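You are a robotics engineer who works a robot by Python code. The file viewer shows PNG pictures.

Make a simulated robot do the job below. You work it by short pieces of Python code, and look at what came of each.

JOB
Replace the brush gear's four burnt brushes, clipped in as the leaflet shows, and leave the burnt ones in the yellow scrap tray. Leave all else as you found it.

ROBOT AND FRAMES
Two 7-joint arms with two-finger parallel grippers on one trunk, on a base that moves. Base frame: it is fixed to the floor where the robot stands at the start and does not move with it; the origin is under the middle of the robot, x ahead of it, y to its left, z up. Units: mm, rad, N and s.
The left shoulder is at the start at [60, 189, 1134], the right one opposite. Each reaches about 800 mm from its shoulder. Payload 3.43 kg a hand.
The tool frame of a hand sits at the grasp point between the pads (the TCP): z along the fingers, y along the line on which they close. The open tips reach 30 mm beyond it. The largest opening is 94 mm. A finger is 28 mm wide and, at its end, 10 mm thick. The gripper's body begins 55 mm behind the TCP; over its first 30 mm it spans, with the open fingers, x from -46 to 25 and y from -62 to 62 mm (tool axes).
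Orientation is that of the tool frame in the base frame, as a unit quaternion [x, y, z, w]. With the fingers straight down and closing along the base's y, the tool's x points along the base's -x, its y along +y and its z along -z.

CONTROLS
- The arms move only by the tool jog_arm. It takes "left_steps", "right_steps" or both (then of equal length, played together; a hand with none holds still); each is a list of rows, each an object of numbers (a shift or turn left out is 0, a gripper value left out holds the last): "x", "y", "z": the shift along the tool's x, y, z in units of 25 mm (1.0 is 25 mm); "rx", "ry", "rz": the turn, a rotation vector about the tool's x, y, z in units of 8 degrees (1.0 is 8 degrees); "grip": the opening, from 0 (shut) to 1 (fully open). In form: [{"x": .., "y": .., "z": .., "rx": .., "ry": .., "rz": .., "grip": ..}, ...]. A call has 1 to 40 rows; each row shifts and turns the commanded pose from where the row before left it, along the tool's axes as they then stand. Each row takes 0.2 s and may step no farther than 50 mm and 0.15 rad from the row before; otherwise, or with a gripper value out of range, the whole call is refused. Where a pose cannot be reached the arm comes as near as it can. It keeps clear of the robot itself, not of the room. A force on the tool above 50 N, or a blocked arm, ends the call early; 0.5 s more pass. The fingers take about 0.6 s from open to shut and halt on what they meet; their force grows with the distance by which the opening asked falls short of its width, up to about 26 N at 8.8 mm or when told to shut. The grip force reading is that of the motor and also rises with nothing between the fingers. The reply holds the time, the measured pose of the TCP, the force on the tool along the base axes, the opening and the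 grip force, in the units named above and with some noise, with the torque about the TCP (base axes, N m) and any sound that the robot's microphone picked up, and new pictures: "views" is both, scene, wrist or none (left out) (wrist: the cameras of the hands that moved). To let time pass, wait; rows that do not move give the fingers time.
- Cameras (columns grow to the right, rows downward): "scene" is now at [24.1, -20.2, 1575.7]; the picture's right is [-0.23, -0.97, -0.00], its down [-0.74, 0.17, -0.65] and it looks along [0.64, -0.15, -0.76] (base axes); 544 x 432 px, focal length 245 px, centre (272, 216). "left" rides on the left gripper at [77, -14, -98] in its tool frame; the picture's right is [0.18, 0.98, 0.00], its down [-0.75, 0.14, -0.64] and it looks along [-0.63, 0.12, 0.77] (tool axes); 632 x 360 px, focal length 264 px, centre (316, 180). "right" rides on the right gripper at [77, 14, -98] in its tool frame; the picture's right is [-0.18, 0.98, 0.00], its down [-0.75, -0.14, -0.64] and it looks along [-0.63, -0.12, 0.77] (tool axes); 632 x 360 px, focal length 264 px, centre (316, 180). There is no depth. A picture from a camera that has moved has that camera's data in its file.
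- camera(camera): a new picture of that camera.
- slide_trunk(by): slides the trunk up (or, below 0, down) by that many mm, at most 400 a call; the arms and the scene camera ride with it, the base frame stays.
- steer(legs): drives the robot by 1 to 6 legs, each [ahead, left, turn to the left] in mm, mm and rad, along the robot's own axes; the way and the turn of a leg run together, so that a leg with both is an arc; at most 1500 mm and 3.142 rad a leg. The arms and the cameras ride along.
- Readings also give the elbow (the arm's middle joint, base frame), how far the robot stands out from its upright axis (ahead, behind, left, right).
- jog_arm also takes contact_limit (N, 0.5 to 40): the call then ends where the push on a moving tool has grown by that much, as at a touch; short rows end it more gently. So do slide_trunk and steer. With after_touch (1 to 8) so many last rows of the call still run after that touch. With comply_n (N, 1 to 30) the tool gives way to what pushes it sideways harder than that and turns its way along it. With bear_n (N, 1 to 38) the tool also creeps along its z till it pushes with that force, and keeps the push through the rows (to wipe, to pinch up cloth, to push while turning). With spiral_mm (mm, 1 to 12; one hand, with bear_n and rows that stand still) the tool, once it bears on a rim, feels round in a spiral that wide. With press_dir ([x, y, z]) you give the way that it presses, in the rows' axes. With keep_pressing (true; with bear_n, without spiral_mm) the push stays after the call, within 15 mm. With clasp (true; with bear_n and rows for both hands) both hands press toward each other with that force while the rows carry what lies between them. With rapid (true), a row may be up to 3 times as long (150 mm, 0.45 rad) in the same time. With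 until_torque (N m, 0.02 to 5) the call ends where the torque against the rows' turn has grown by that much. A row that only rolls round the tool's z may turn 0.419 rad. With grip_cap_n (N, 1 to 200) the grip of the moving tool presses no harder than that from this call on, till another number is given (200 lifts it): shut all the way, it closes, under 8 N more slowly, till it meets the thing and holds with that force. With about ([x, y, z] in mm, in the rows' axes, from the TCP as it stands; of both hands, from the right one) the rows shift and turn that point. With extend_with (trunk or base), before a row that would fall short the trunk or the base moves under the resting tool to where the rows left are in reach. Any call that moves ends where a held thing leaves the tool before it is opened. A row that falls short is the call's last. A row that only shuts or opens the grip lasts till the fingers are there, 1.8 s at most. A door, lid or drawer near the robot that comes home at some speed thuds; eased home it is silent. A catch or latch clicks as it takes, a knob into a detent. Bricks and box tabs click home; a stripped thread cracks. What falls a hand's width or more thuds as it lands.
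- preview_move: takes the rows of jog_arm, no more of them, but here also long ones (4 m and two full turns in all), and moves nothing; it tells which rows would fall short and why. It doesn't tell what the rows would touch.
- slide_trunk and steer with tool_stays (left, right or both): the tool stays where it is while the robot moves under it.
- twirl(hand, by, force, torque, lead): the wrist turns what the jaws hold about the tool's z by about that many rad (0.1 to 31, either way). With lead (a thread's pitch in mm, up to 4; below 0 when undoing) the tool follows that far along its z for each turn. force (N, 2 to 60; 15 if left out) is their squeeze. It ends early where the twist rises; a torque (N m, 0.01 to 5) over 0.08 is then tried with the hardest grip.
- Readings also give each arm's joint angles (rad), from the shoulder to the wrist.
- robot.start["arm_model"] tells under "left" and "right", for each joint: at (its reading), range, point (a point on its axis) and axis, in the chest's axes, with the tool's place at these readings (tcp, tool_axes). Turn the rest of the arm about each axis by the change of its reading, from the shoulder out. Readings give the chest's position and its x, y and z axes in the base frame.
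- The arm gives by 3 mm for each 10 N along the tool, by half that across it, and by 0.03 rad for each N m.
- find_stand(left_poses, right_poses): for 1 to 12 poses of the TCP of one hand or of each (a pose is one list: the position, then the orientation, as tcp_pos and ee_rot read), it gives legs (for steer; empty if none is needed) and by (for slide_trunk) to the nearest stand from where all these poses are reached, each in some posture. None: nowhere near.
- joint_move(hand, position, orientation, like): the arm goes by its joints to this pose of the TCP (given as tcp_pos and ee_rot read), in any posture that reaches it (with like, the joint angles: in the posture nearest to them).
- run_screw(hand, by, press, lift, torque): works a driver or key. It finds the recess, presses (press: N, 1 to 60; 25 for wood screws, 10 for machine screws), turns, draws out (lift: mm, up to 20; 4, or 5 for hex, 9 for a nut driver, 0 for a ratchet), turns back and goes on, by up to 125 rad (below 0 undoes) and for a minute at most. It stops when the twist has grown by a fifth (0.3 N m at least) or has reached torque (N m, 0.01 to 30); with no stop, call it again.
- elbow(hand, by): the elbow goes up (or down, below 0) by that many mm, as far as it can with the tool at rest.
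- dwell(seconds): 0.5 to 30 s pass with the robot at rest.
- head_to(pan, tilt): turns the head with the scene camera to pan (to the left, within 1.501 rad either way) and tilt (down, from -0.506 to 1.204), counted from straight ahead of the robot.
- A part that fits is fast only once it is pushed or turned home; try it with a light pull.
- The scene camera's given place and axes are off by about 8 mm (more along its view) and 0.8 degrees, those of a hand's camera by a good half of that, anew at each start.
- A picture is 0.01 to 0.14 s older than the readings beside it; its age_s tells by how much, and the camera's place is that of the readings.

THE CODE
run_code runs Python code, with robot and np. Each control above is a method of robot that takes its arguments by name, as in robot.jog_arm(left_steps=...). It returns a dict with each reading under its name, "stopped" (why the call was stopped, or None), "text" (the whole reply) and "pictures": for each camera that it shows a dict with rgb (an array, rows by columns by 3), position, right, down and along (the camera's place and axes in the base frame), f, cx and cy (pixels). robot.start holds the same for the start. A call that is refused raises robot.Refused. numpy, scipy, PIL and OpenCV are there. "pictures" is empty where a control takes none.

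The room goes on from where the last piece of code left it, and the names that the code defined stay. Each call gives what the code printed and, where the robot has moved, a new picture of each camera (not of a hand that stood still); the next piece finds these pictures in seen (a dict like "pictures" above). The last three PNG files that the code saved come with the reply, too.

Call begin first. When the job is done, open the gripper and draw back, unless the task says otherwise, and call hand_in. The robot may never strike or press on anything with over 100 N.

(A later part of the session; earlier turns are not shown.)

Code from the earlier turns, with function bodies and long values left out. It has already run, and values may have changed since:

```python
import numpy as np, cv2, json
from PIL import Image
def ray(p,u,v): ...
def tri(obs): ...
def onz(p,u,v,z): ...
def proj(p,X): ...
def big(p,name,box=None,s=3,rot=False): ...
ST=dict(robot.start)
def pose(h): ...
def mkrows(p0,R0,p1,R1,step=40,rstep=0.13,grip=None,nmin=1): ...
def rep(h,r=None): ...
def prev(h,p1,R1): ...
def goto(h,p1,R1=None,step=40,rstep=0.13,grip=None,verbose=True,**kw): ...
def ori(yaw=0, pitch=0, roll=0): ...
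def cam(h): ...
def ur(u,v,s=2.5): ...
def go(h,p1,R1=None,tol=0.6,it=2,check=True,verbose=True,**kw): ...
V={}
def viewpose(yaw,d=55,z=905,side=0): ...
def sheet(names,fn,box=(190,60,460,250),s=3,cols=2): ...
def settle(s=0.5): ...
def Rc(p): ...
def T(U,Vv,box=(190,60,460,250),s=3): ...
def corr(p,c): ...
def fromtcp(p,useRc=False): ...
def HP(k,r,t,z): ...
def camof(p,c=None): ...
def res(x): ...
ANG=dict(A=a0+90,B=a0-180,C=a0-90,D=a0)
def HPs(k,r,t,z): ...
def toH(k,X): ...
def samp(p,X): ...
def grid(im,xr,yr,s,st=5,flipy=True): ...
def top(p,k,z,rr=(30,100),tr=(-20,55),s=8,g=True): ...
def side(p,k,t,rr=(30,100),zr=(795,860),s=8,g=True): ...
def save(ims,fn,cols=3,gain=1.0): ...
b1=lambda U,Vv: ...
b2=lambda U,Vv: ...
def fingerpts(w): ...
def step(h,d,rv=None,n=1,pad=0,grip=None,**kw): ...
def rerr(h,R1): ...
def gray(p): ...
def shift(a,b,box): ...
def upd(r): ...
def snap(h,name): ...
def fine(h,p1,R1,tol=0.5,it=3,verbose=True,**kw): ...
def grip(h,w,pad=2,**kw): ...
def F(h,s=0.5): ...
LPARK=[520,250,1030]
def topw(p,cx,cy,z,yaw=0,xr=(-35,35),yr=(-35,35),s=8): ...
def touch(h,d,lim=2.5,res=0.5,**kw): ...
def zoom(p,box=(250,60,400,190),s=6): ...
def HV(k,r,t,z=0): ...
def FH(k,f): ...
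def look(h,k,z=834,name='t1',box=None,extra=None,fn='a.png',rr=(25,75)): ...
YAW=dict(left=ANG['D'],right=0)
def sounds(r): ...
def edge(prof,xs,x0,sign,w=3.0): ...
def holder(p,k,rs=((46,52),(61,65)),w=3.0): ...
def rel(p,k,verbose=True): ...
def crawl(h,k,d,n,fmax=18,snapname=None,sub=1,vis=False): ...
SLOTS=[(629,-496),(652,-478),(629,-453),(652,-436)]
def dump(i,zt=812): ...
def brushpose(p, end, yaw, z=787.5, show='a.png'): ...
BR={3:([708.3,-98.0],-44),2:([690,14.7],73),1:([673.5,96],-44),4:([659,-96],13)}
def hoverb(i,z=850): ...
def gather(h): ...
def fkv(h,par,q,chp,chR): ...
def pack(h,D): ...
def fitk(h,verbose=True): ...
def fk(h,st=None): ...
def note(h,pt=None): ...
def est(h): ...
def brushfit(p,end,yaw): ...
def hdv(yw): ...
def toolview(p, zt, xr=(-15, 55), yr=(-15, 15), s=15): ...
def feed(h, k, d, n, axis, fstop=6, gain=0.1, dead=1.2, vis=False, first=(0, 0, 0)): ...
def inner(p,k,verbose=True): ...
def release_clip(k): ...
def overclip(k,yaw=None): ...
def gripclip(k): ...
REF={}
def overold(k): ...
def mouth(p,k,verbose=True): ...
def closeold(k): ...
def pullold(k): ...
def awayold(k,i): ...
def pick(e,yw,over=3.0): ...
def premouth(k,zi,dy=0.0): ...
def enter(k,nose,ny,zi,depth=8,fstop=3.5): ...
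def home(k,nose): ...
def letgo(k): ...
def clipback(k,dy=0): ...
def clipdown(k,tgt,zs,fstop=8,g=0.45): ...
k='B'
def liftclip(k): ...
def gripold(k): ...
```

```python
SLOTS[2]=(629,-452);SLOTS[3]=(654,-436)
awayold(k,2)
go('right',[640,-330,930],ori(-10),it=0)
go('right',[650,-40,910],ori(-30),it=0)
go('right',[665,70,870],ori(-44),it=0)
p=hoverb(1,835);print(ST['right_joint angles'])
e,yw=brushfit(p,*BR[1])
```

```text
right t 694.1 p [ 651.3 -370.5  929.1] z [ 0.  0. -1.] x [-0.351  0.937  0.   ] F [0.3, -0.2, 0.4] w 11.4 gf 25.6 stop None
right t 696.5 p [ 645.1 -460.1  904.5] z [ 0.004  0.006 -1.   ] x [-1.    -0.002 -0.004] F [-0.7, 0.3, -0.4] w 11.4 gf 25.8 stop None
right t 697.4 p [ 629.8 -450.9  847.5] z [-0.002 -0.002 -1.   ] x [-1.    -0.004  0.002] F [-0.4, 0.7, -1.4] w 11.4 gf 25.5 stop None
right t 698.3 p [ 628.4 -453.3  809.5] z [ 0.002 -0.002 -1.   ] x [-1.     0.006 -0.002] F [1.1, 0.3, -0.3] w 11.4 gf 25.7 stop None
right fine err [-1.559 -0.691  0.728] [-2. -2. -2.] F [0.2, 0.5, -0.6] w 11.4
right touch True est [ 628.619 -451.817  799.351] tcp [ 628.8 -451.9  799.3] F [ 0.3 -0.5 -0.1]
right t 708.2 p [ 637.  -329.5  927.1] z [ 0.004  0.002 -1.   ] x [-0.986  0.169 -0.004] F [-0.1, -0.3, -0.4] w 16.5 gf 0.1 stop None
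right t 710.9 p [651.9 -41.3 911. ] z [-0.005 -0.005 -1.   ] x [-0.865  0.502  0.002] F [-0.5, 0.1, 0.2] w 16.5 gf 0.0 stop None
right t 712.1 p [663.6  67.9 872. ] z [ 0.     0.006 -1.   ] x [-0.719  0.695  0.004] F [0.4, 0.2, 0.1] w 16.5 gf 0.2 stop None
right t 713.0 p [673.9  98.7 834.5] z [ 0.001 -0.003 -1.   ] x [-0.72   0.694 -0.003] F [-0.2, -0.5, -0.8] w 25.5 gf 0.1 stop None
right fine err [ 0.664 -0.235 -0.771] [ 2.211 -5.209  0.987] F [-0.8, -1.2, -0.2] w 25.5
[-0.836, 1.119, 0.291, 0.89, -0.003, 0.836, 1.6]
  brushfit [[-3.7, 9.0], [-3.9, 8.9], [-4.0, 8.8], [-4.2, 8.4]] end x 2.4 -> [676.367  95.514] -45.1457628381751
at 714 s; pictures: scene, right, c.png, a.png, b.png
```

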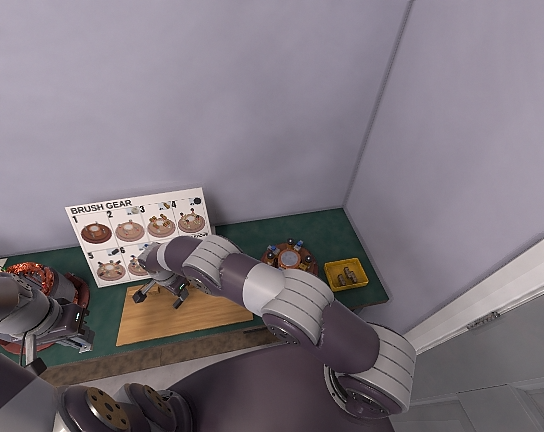

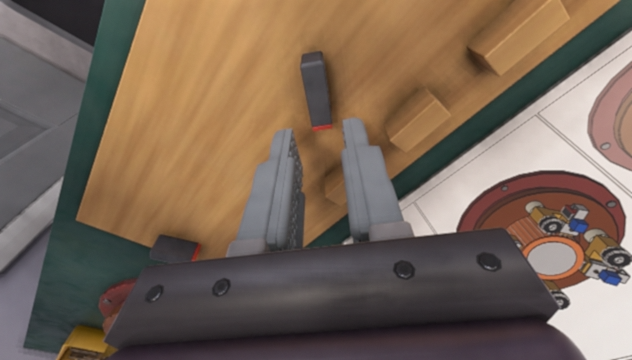

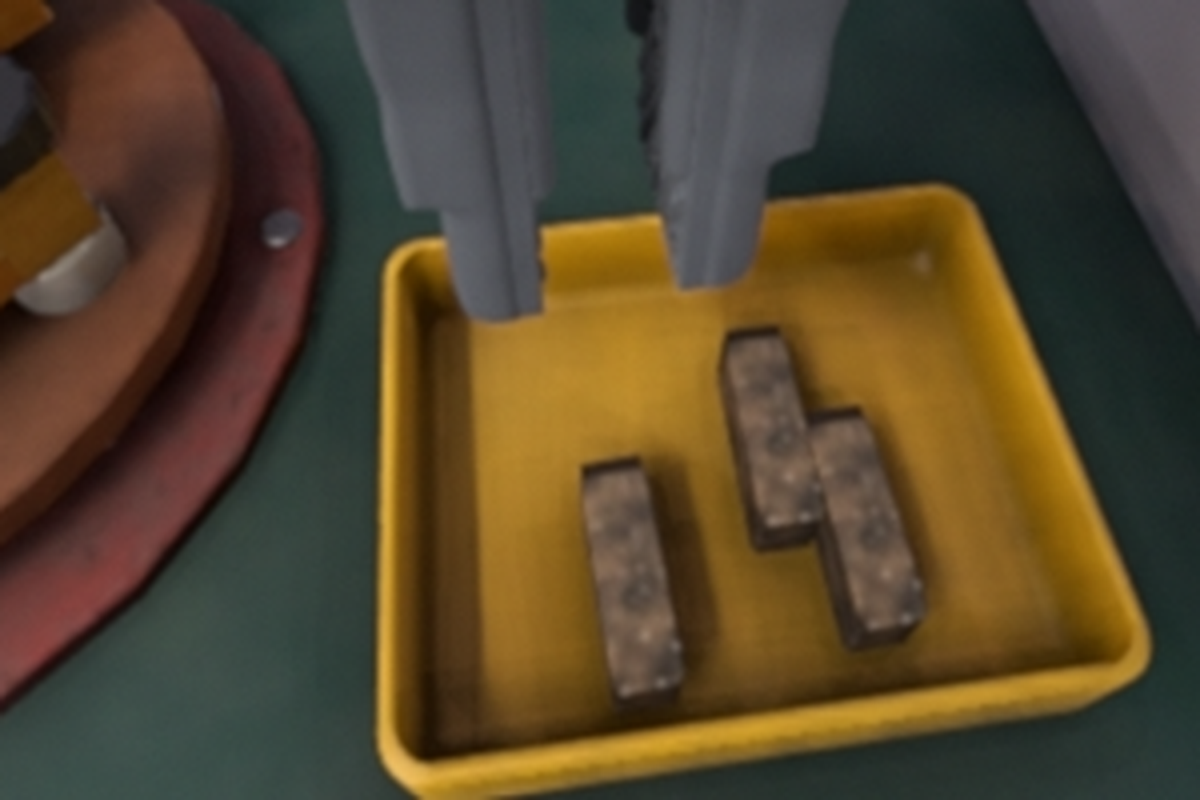

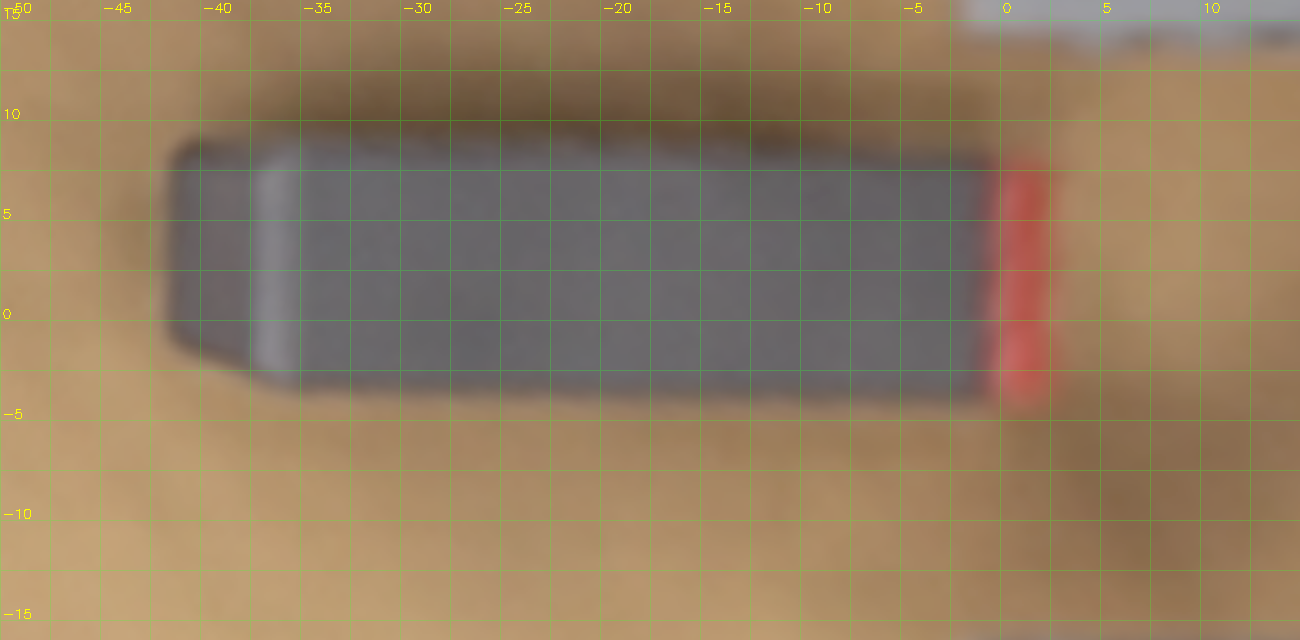

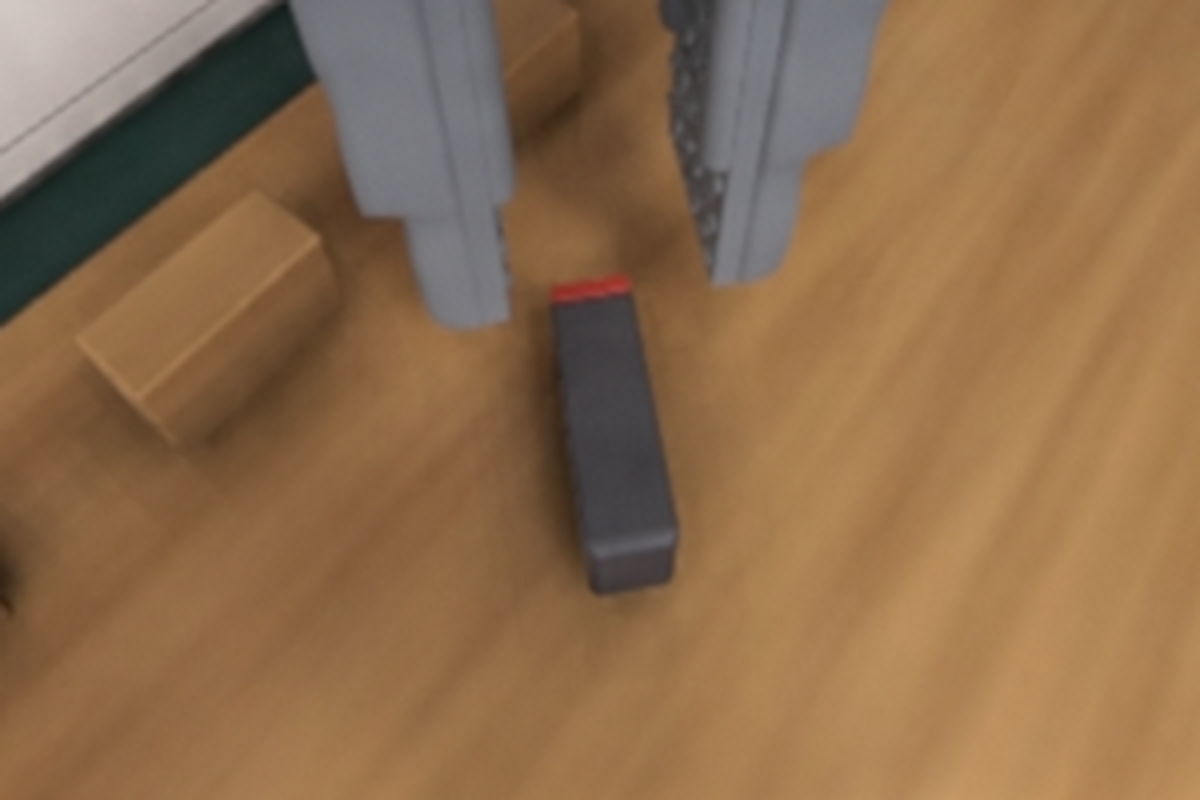

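```python
ZG=pick(e,yw)
if ZG:
    go('right',[640,0,900],ori(-60),it=0)
    go('right',[610,-290,930],ori(-110),it=0)
    premouth(k,ZG+40.9,0.0)
```

```text
right t 714.8 p [676.9  93.4 820.2] z [ 0.    -0.004 -1.   ] x [-0.704  0.711 -0.003] F [0.3, 0.2, 0.4] w 25.5 gf 0.0 stop None
right fine err [0.891 0.112 1.585] [ 3.693 -1.535 -2.409] F [-0.3, -0.2, 0.3] w 25.5
  brushfit [[-6.3, 6.4], [-6.3, 6.3], [-6.3, 6.3], [-6.5, 6.3]] end x 0.1 -> [676.093  95.1  ] -45.575473127576146
corr [-2.692  0.402]
F [-0.1 -0.2  0. ] w 11.6 ZG 804.0766138354937 804.0 rot [ 2.614  1.079 -2.409]
right t 725.1 p [640.3  -4.9 896.6] z [ 0.003  0.001 -1.   ] x [-0.504  0.864 -0.001] F [-0.8, -0.1, -0.2] w 11.6 gf 26.1 stop None
right t 727.1 p [ 614.2 -284.2  934.3] z [-0.005  0.004 -1.   ] x [0.346 0.938 0.002] F [-0.2, 0.6, -0.3] w 11.6 gf 25.7 stop None
right t 728.5 p [ 607.5 -366.7  890.2] z [ 0.003 -0.007 -1.   ] x [ 0.746  0.666 -0.003] F [0.3, 0.8, -0.7] w 11.6 gf 26.0 stop None
right t 730.0 p [ 609.9 -367.1  844. ] z [ 0.  0. -1.] x [0.745 0.667 0.   ] F [-0.4, -0.2, -0.2] w 11.6 gf 25.7 stop None
right fine err [-0.083  0.271  0.154] [-1.158 -2.581  2.797] F [0.1, -0.8, -0.3] w 11.6
   mouth r,t 67.7 0.27 holder yaw -0.4 | in tool x,y [50.95 -1.91] rel yaw -0.5
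right B tcp(r,t,z) [114.33   0.45 846.09] rot [-1.2 -2.6  0.9] F(r,t,z) [0.9 0.3 0.2] Tq [-0.014 -0.001 -0.01 ] w 11.6 gf 26.0
want z 844.9766138354937
   mouth r,t 67.3 0.59 holder yaw 0.2 | in tool x,y [47.01  0.17] rel yaw 0.1
at 733 s; pictures: scene, right, b.png, a.png
```

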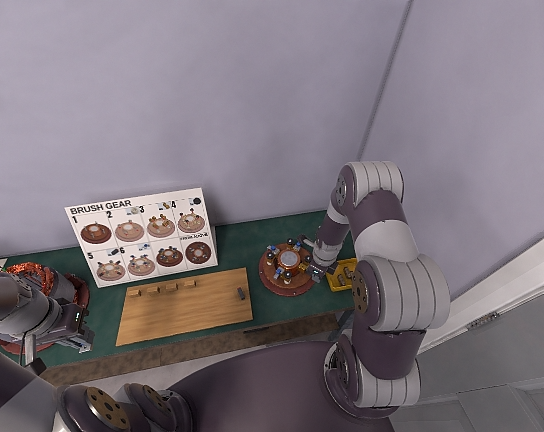

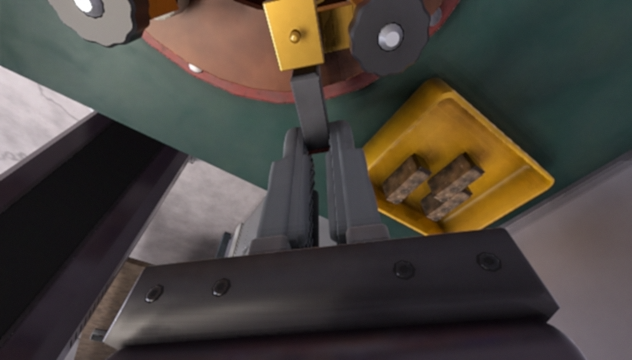

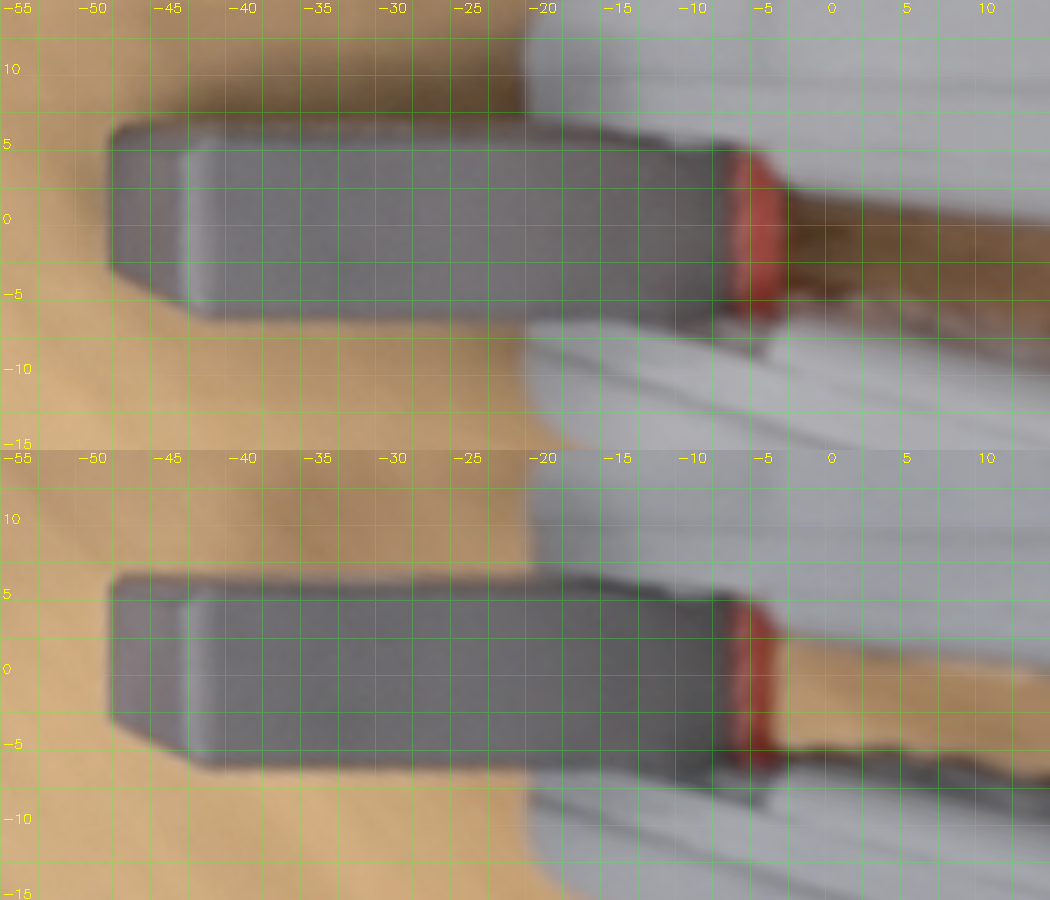

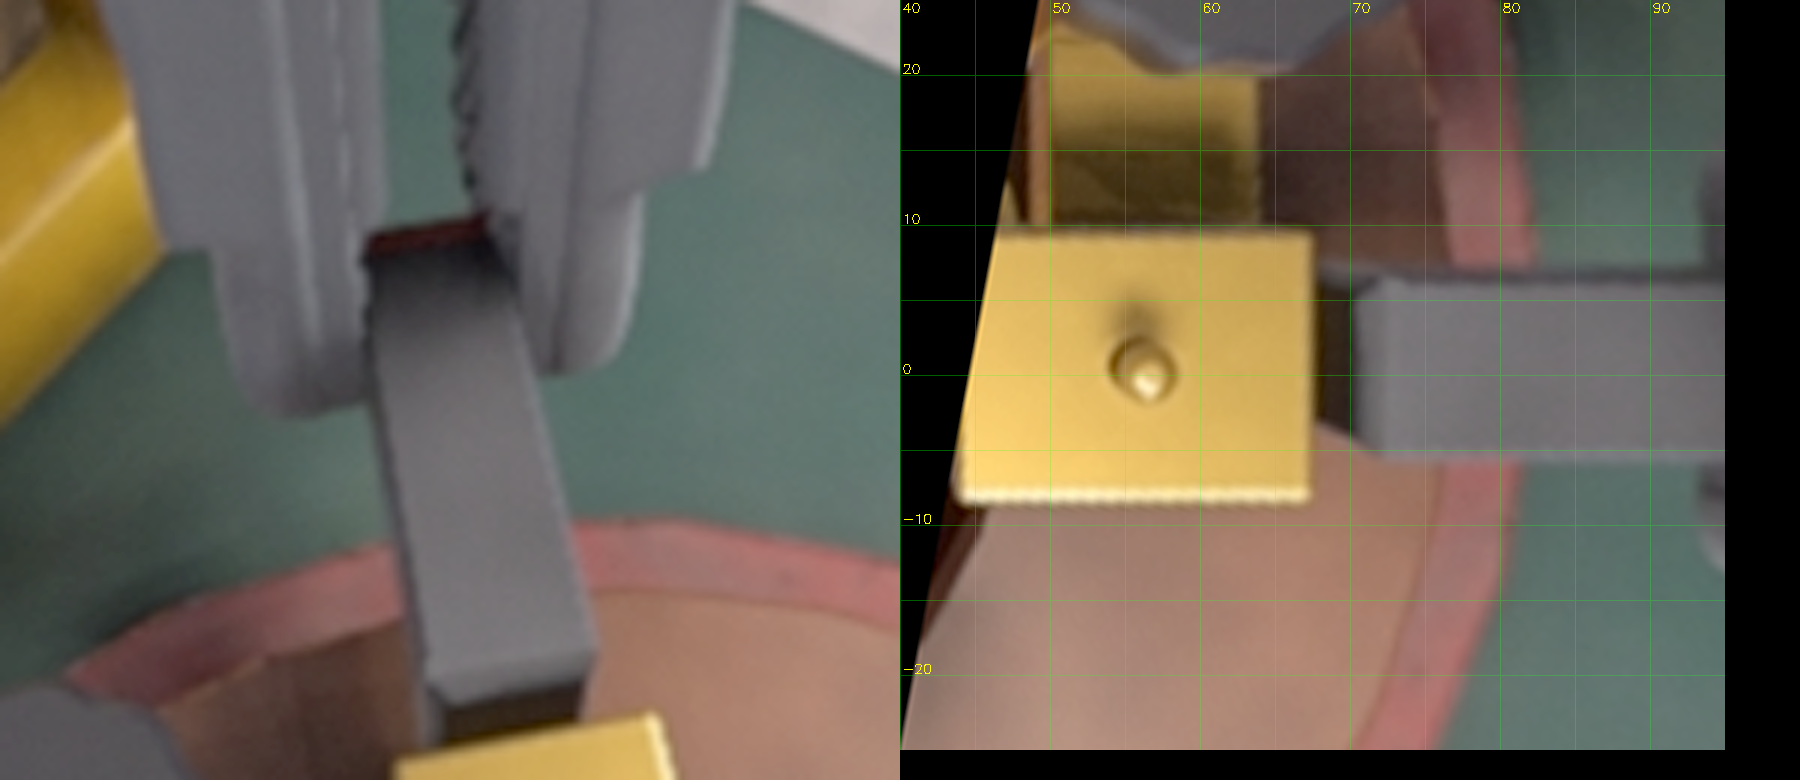

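```python
ok=enter(k,42.8,-0.3,ZG+40.8)
if ok: home(k,42.8)
else:
    p=look('right',k,z=832,rr=(40,95));mouth(p,k)
```

```text
0 gap 2.8 y 0.6 yaw 0.4 z 844.9 F [-0.4  0.5  0. ] Tq [ 0.014  0.001 -0.01 ]
1 gap 1.3 y 0.7 yaw 0.1 z 844.4 F [ 0.4 -0.1 -0.2] Tq [ 0.048  0.024 -0.03 ]
2 gap 0.2 y -0.0 yaw 0.1 z 845.8 F [0.1 0.4 0. ] Tq [0.027 0.016 0.   ]
3 gap -1.0 y 0.2 yaw 0.2 z 844.7 F [-0.3 -0.2  0.3] Tq [ 0.007 -0.007 -0.02 ]
4 gap -1.0 y 0.2 yaw 0.2 z 844.7 F [ 0.6  0.2 -0.9] Tq [ 0.001 -0.014  0.02 ]
5 gap -2.3 y 0.6 yaw 0.4 z 844.0 F [ 0.2 -0.3 -0.8] Tq [-0.004 -0.05  -0.03 ]
6 gap -3.0 y 0.0 yaw 0.2 z 844.3 F [0.2 0.2 0. ] Tq [ 0.024 -0.048 -0.02 ]
7 gap -3.5 y -0.1 yaw 0.1 z 844.4 F [ 0.1 -1.7 -0.4] Tq [-0.02  -0.022  0.05 ]
8 gap -4.5 y -0.0 yaw 0.1 z 844.3 F [ 0.4 -0.3 -2.3] Tq [ 0.03  -0.147  0.03 ]
9 gap -6.0 y -0.1 yaw -0.0 z 844.5 F [-0.4 -0.6 -1.9] Tq [ 0.051 -0.032  0.   ]
10 gap -6.5 y -0.0 yaw 0.1 z 843.3 F [ 0.4 -0.8  0.4] Tq [ 0.002 -0.028  0.04 ]
11 gap -8.1 y 0.2 yaw 0.2 z 843.5 F [0.  1.2 0.9] Tq [ 0.019  0.037 -0.02 ]
0 [ 99.5   0.9 843.9] (array([33.1, -0. ]), np.float64(0.2)) F [ 0.6  0.2 -0.7] Tq [ 0.009 -0.035  0.01 ] w 11.6
1 [ 98.3   0.2 843.9] (array([31.6,  0.1]), np.float64(-0.0)) F [ 0.3  0.2 -0.3] Tq [ 0.007 -0.007 -0.02 ] w 11.6
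2 [ 95.8   0.7 843.9] (array([29.4, -0.1]), np.float64(-0.2)) F [ 0.4 -0.3 -0.3] Tq [-0.013 -0.015 -0.04 ] w 11.6
3 [ 94.2   1.  844.4] (array([27.4, -0.5]), np.float64(-0.2)) F [ 0.5  0.3 -1. ] Tq [ 0.008 -0.021  0.04 ] w 11.6
4 [ 91.7   1.2 844.6] (array([25.8, -0.4]), np.float64(-0.2)) F [-0.3  0.4  0.1] Tq [-0.016  0.027  0.02 ] w 11.6
5 [ 91.    0.6 844.2] (array([24.3, -0.2]), np.float64(-0.0)) F [ 0.9 -0.9 -0.4] Tq [0.02  0.022 0.01 ] w 11.6
6 [ 88.    0.6 844.1] (array([22.,  0.]), np.float64(0.2)) F [ 0.3  0.1 -0.7] Tq [-0.008  0.021 -0.02 ] w 11.6
0 [ 87.6   0.9 844.4] (array([20.9, -0.5]), np.float64(-0.3)) F [ 0.3 -1.  -0.8] Tq [-0.004 -0.05  -0.01 ] w 11.6
1 [ 86.5   1.2 844.4] (array([20.4, -0.5]), np.float64(-0.5)) F [ 0.2 -2.2 -2.4] Tq [-0.063 -0.011  0.05 ] w 11.6
2 [ 87.   -0.3 843.6] (array([20.2,  0. ]), np.float64(-0.2)) F [0.1 0.1 1. ] Tq [-0.007  0.007 -0.02 ] w 11.6
3 [ 85.1   0.3 843.9] (array([18.5,  0. ]), np.float64(-0.2)) F [-0.1  1.4 -1.5] Tq [-0.002  0.028 -0.03 ] w 11.6
4 [ 84.9   0.6 843.3] (array([18.5, -0.1]), np.float64(-0.4)) F [-0.2 -0.1 -0.6] Tq [-0.022  0.006 -0.01 ] w 11.6
5 [ 84.9   0.5 843.3] (array([18.5, -0.1]), np.float64(-0.4)) F [0.5 0.7 0.6] Tq [-0.006 -0.022  0.   ] w 11.6
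6 [ 83.4   0.9 843.9] (array([17.1, -0.4]), np.float64(-0.5)) F [1.9 0.2 0.1] Tq [ 0.009 -0.035  0.05 ] w 11.6
7 [ 83.4   0.8 843.8] (array([17.1, -0.4]), np.float64(-0.5)) F [ 2.1 -0.2  0. ] Tq [ 0.031 -0.041 -0.01 ] w 11.6
8 [ 83.2   1.  843.6] (array([17.1, -0.4]), np.float64(-0.7)) F [4.7 0.5 1.4] Tq [-0.013 -0.015  0.   ] w 11.6
right B tcp(r,t,z) [ 83.18   0.96 843.58] rot [3.7 1.4 0.9] F(r,t,z) [4.7 0.5 2.7] Tq [ 0.007 -0.007 -0.01 ] w 11.6 gf 25.6
   mouth r,t 66.0 0.49 holder yaw -0.6 | in tool x,y [17.12 -0.42] rel yaw -0.7
depth 25.682943486963644
at 769 s; pictures: scene, right, a.png
```

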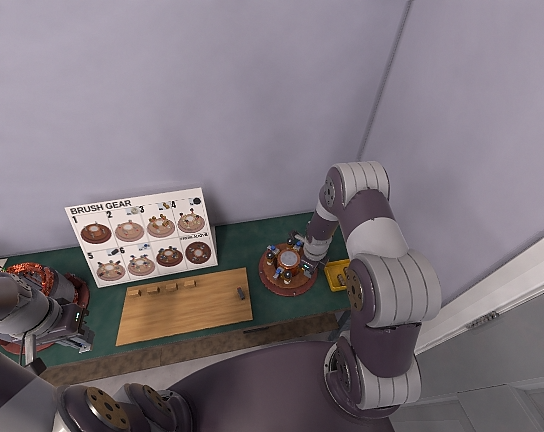

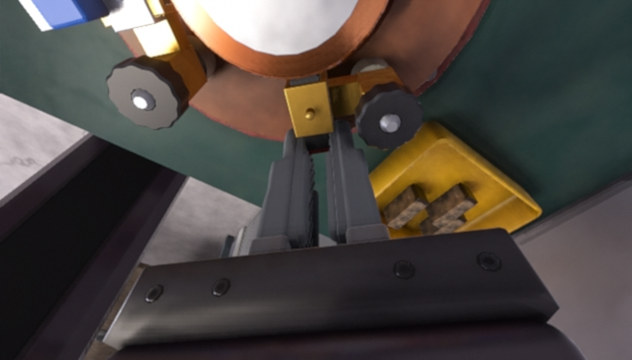

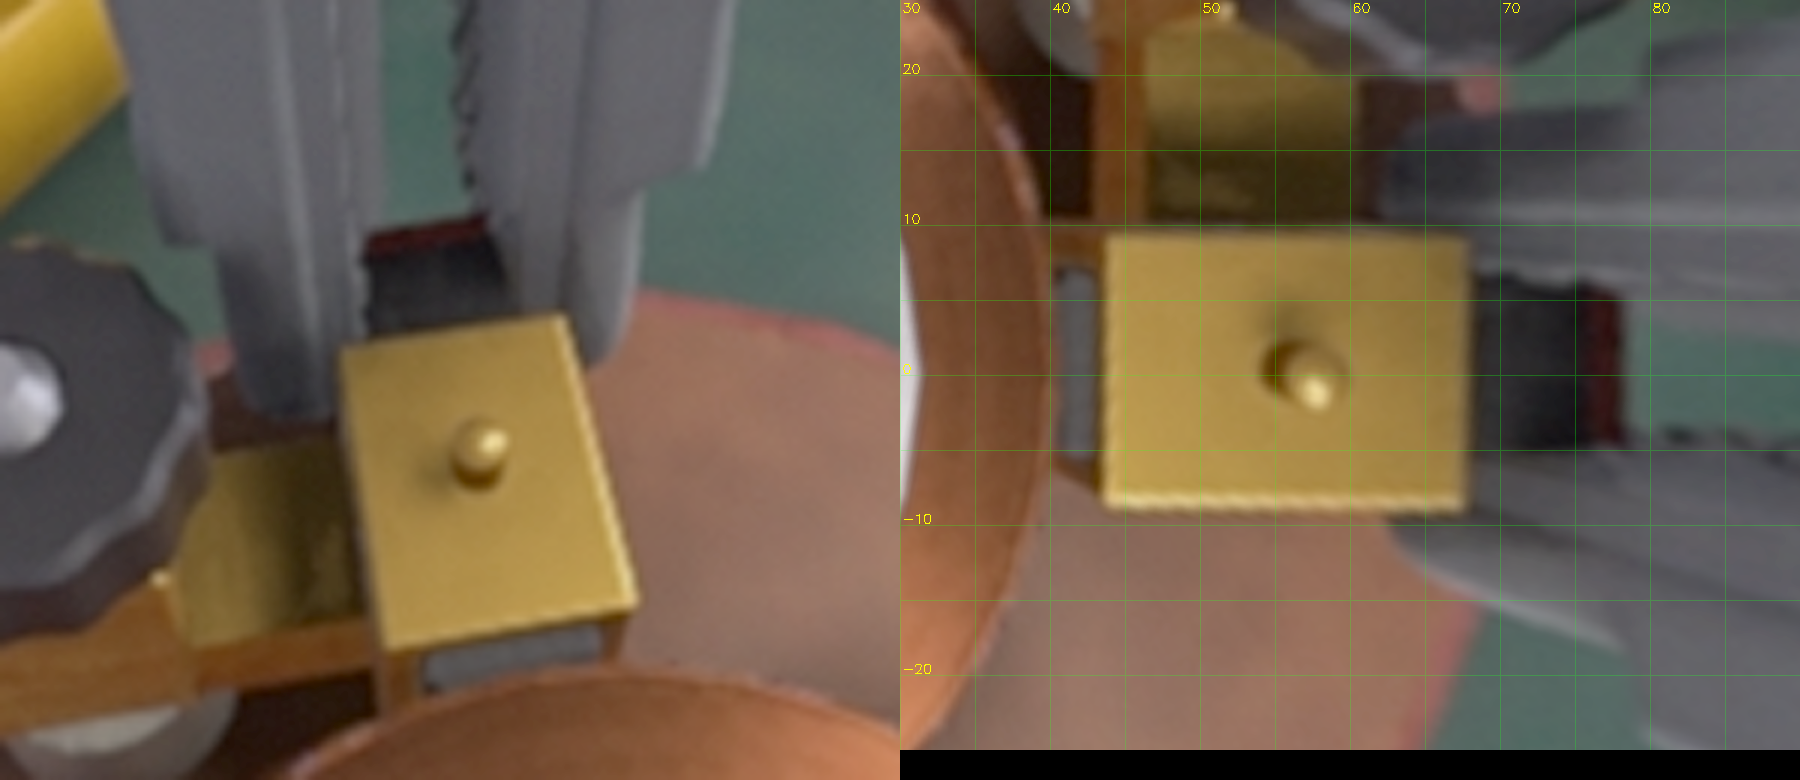

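```python
def clipback(k,dy=0):
    h='left';YAW[h]=ANG[k]+dy;Q=ori(YAW[h])
    go(h,[620,-60,1000],ori(ANG[k]/4),it=0)
    go(h,[640,-230,950],ori(ANG[k]*0.7),it=0)
    go(h,HP(k,68.5,0,912),Q,it=0)
    go(h,HP(k,68.5,0,898),Q,it=0,step=10);fine(h,HP(k,68.5,0,895),Q,tol=0.8,it=1);step(h,(0,0,-4),n=2,pad=2)
    p=look(h,k,z=832);inner(p,k);print('ref',REF[k])
    save([zoom(p,(270,60,380,170),s=7),zoom(V[k+'_off'],(270,60,380,170),s=7)],'c.png',cols=2,gain=1.4)
RPARK=[545,-460,1000]
if letgo(k): clipback(k,-0.2)
```

```text
right B tcp(r,t,z) [ 85.54   1.87 872.59] rot [ 3.   3.3 -1.7] F(r,t,z) [-0.6 -0.2  0.7] Tq [ 0.023 -0.034  0.   ] w 19.5 gf 0.1
   mouth r,t 66.8 0.22 holder yaw -0.4 | in tool x,y [18.71 -1.54] rel yaw -0.3
right t 780.3 p [ 649.3 -370.   971.6] z [ 0.003  0.001 -1.   ] x [-0.355  0.935 -0.001] F [-0.3, -0.6, -0.1] w 19.5 gf 0.1 stop None
right t 782.9 p [ 546.8 -459.   998.6] z [ 0.002  0.002 -1.   ] x [-1.    -0.006 -0.002] F [0.1, -0.3, 0.7] w 19.5 gf 0.0 stop None
left t 785.3 p [622.3 -61.9 997.6] z [-0.005  0.004 -1.   ] x [-0.825  0.566  0.006] F [-0.2, 0.4, -0.2] w 10.9 gf 26.5 stop None
left t 788.3 p [ 636.1 -227.2  954.8] z [ 0.001 -0.01  -1.   ] x [ 0.124  0.992 -0.01 ] F [0.1, -0.6, -0.9] w 10.9 gf 25.9 stop None
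left t 789.9 p [ 653.7 -332.7  911.9] z [ 0.006  0.002 -1.   ] x [0.75  0.661 0.006] F [0.7, -0.6, 0.3] w 10.9 gf 25.3 stop None
left t 790.6 p [ 652.1 -328.   898.5] z [ 0.006  0.002 -1.   ] x [0.749 0.662 0.006] F [0.5, -0.6, -0.6] w 10.9 gf 25.9 stop None
left fine err [ 0.819 -0.138  0.32 ] [-2.832  7.479 -2.61 ] F [0.2, 0.4, -0.4] w 10.9
left B tcp(r,t,z) [ 67.99  -0.44 891.3 ] rot [-2.8  7.5 -0. ] F(r,t,z) [-0.2 -0.6  1.2] Tq [ 0.022 -0.006  0.03 ] w 10.9 gf 25.8
   inner 42.9 -8.5 9.7 w 18.2 tcp rel [ 68.09  -1.04 891.3 ] hole rel [ 54.32  -1.07 857.71]
ref [ 54.629   0.259 832.855]
at 793 s; pictures: scene, right, left, b.png, a.png, c.png
```

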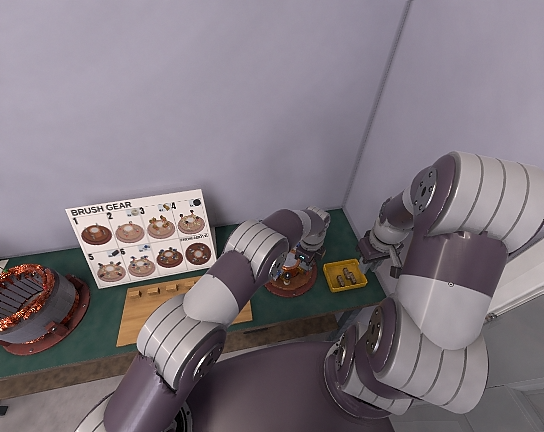

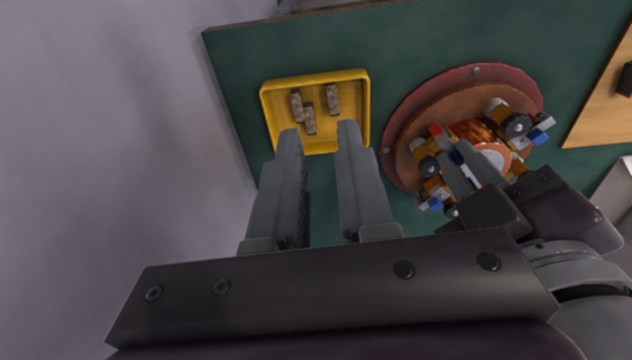

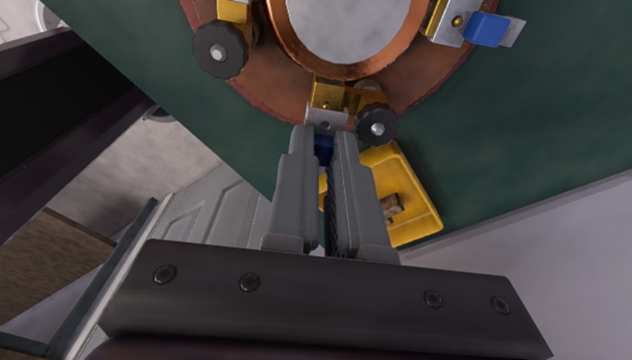

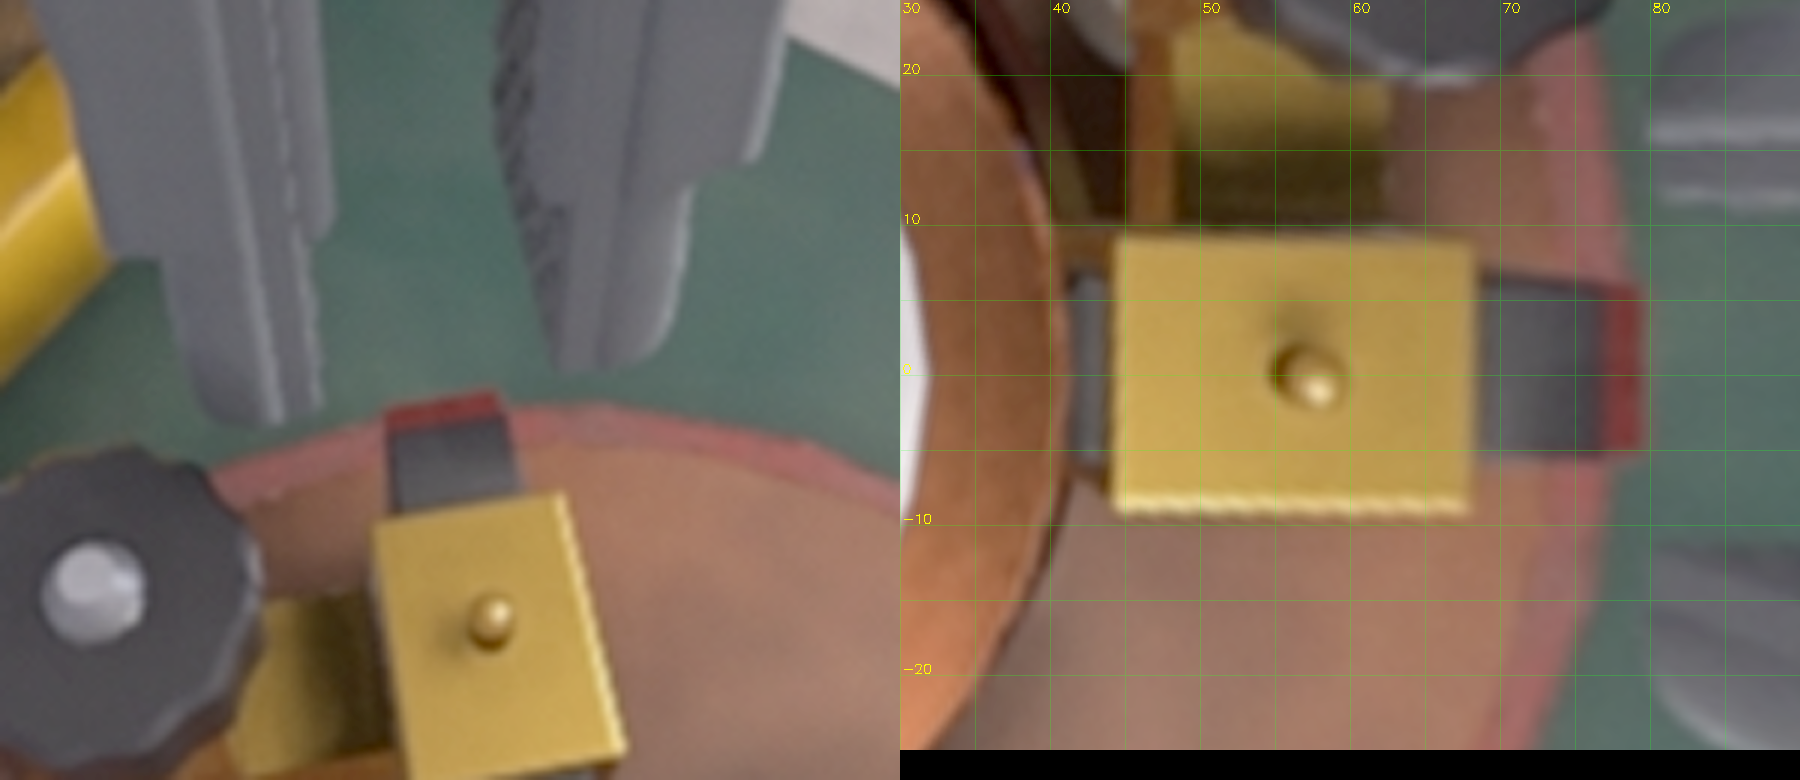

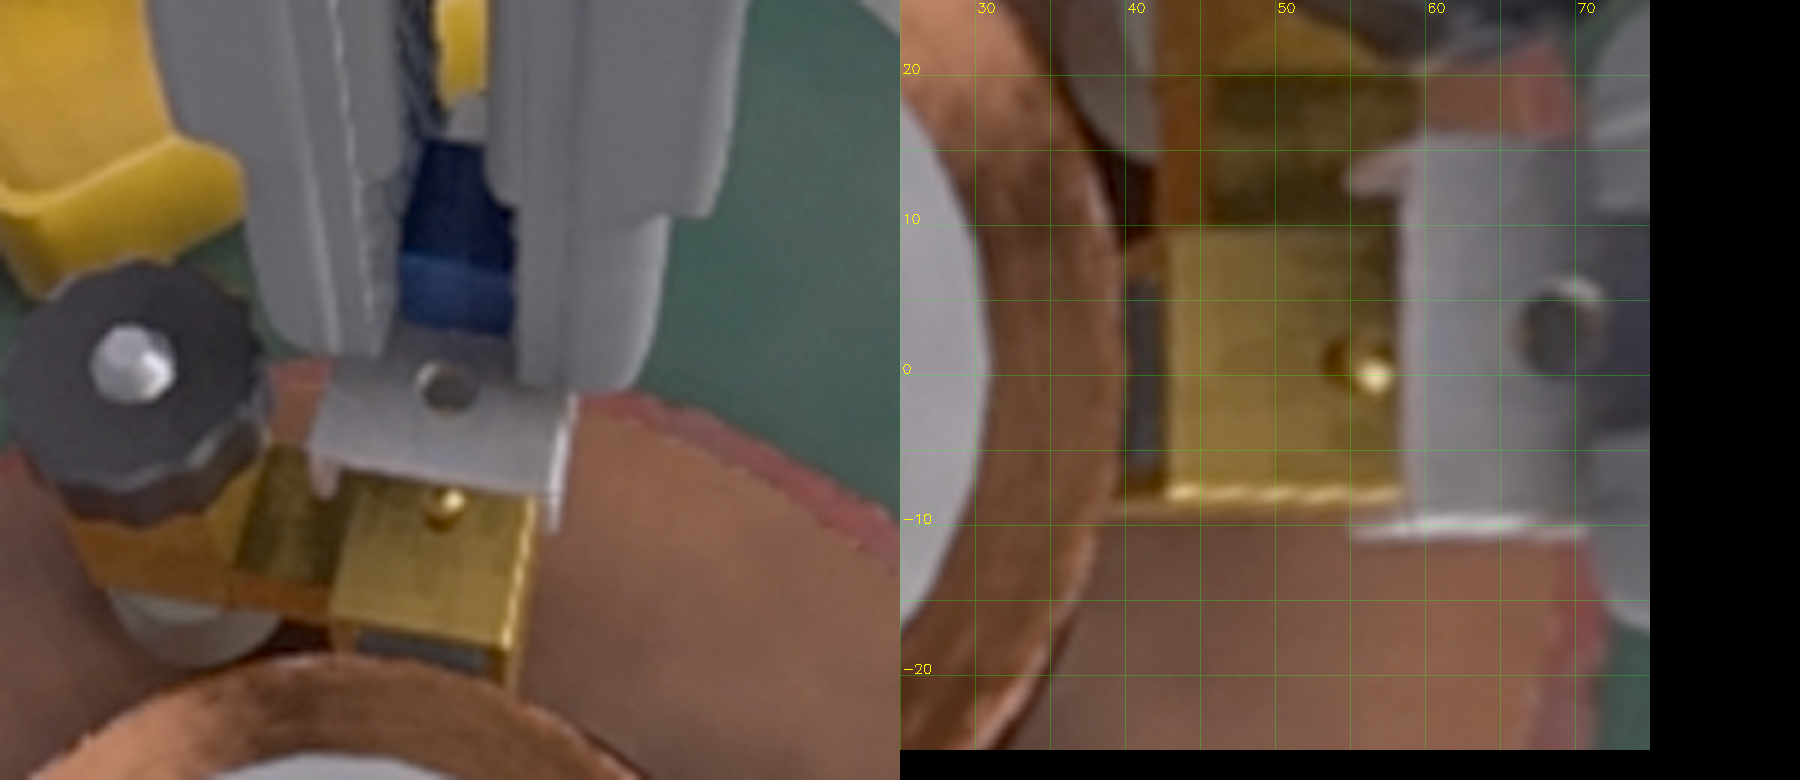

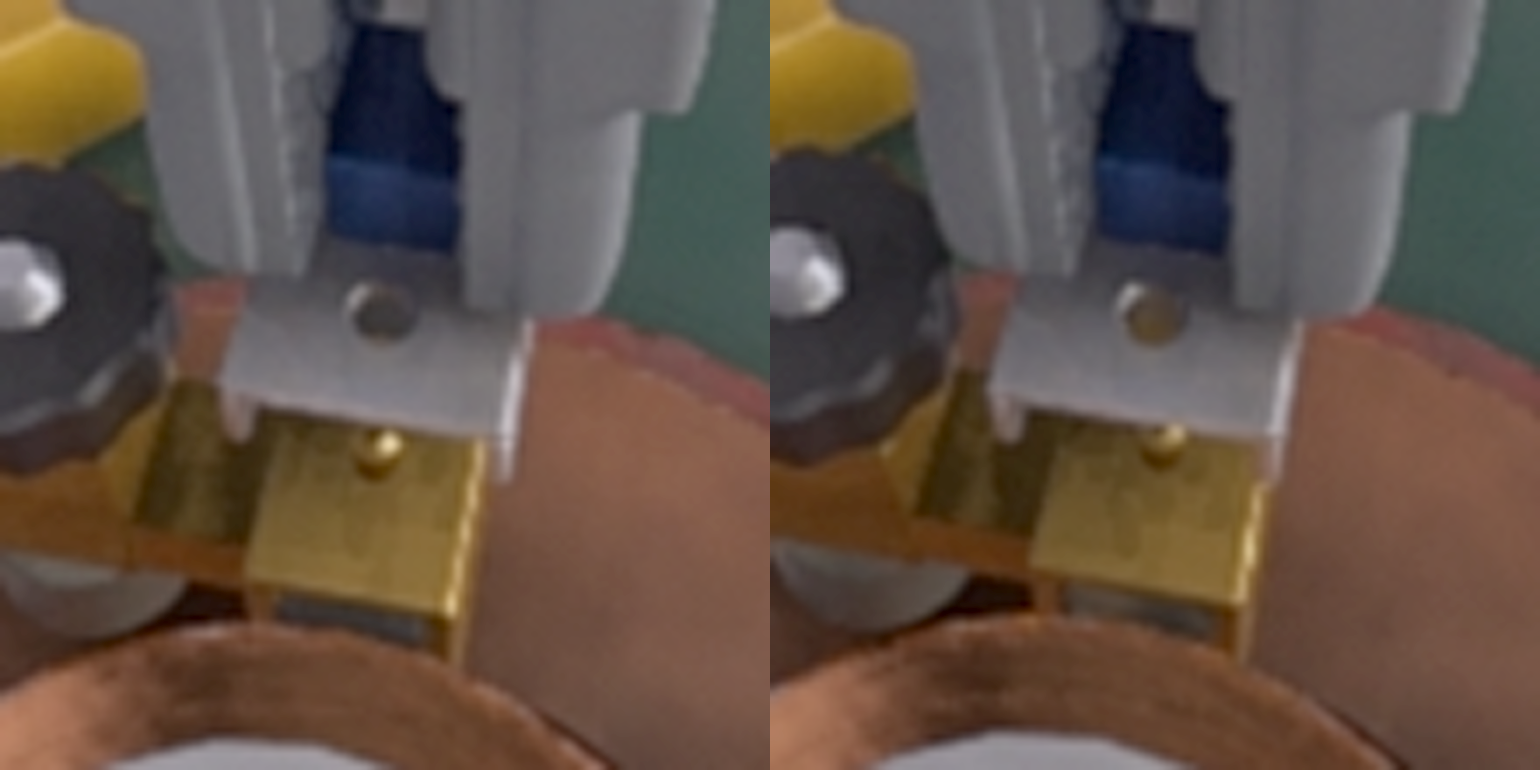

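```python
res_=clipdown(k,(54.7,0.2),[3,3,2,2,2]+[1]*19,fstop=10);print(res_)
p=look('left',k,z=832);inner(p,k)
if res_=='snap': release_clip(k)
```

```text
hole [ 55.1  -0.3 853.9] F [ 0.  -0.6 -1. ] Tq [ 0.006  0.022 -0.01 ] w 10.9
hole [ 55.    0.1 851.4] F [-0.3  0.1  0.7] Tq [ 0.029 -0.012 -0.04 ] w 10.9
hole [ 54.8  -0.1 849.7] F [-0.1 -0.   0.6] Tq [-0.    0.    0.02] w 10.9
hole [ 54.4  -0.2 846.8] F [-0.4 -0.2  0.7] Tq [-0.029  0.012  0.01 ] w 10.9
hole [ 55.1   0.7 845.1] F [-0.6  1.1 -0.4] Tq [0.006 0.022 0.01 ] w 10.9
hole [ 54.9   0.5 844. ] F [-0.6 -0.2  0.4] Tq [-0.028 -0.002  0.01 ] w 10.9
hole [ 54.2   0.3 843.6] F [ 0.3  0.  -0.9] Tq [ 0.001 -0.014  0.03 ] w 10.9
hole [ 54.    0.3 842.4] F [-0.1  0.8 -0.5] Tq [-0.007 -0.007  0.   ] w 10.9
hole [ 54.7   0.8 841.1] F [ 0.1  0.1 -0.6] Tq [-0.007  0.007  0.   ] w 10.9
hole [ 54.7   0.8 841.1] F [-0.4  0.2 -0.6] Tq [0.028 0.002 0.   ] w 10.9
hole [ 55.1  -0.2 839.5] F [ 0.5 -0.3 -0.6] Tq [-0.02  -0.022  0.01 ] w 10.9
hole [ 55.   -0.6 838.4] F [-0.3  0.8  0.7] Tq [ 0.064 -0.003  0.   ] w 10.9
hole [ 55.4  -0.2 837.5] F [-0.4 -0.   0.7] Tq [ 0.021  0.008 -0.01 ] w 10.9
hole [ 54.9  -0.2 836.5] F [-0.8  2.2  0.5] Tq [0.095 0.076 0.   ] w 10.9
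hole [ 55.1  -0.1 834.8] F [-0.3  1.   0.5] Tq [ 0.056  0.003 -0.01 ] w 10.9
hole [ 54.6   0.1 832.4] F [-0.8  0.9 -0.7] Tq [ 0.008 -0.021  0.02 ] w 10.9
  >> heard: snap
hole [ 54.5   0.2 833. ] F [-1.5 -0.4  2.4] Tq [0.032 0.051 0.04 ] w 10.9
snap
left B tcp(r,t,z) [ 69.21   0.64 866.55] rot [-2.1  5.6 -0. ] F(r,t,z) [ 0.4 -0.2  2. ] Tq [0.018 0.051 0.03 ] w 10.9 gf 25.8
   inner 43.9 -8.6 9.4 w 18.0 tcp rel [ 68.31   0.24 866.55] hole rel [ 54.51   0.19 832.97]
pressed [ 1.1 -1.1  7.1]
   inner 43.9 -8.4 9.5 w 17.9 tcp rel [ 68.52   0.34 866.17] hole rel [ 54.64   0.29 832.62]
[-0.7  0.5  5.1]
[-0.3 -0.1  0.4]
left B tcp(r,t,z) [ 68.64  -0.38 905.26] rot [-0.3  6.3  1.8] F(r,t,z) [-0.4  0.1  0.4] Tq [-0.012 -0.043 -0.01 ] w 14.7 gf 0.0
at 825 s; pictures: scene, left, a.png, b.png
```

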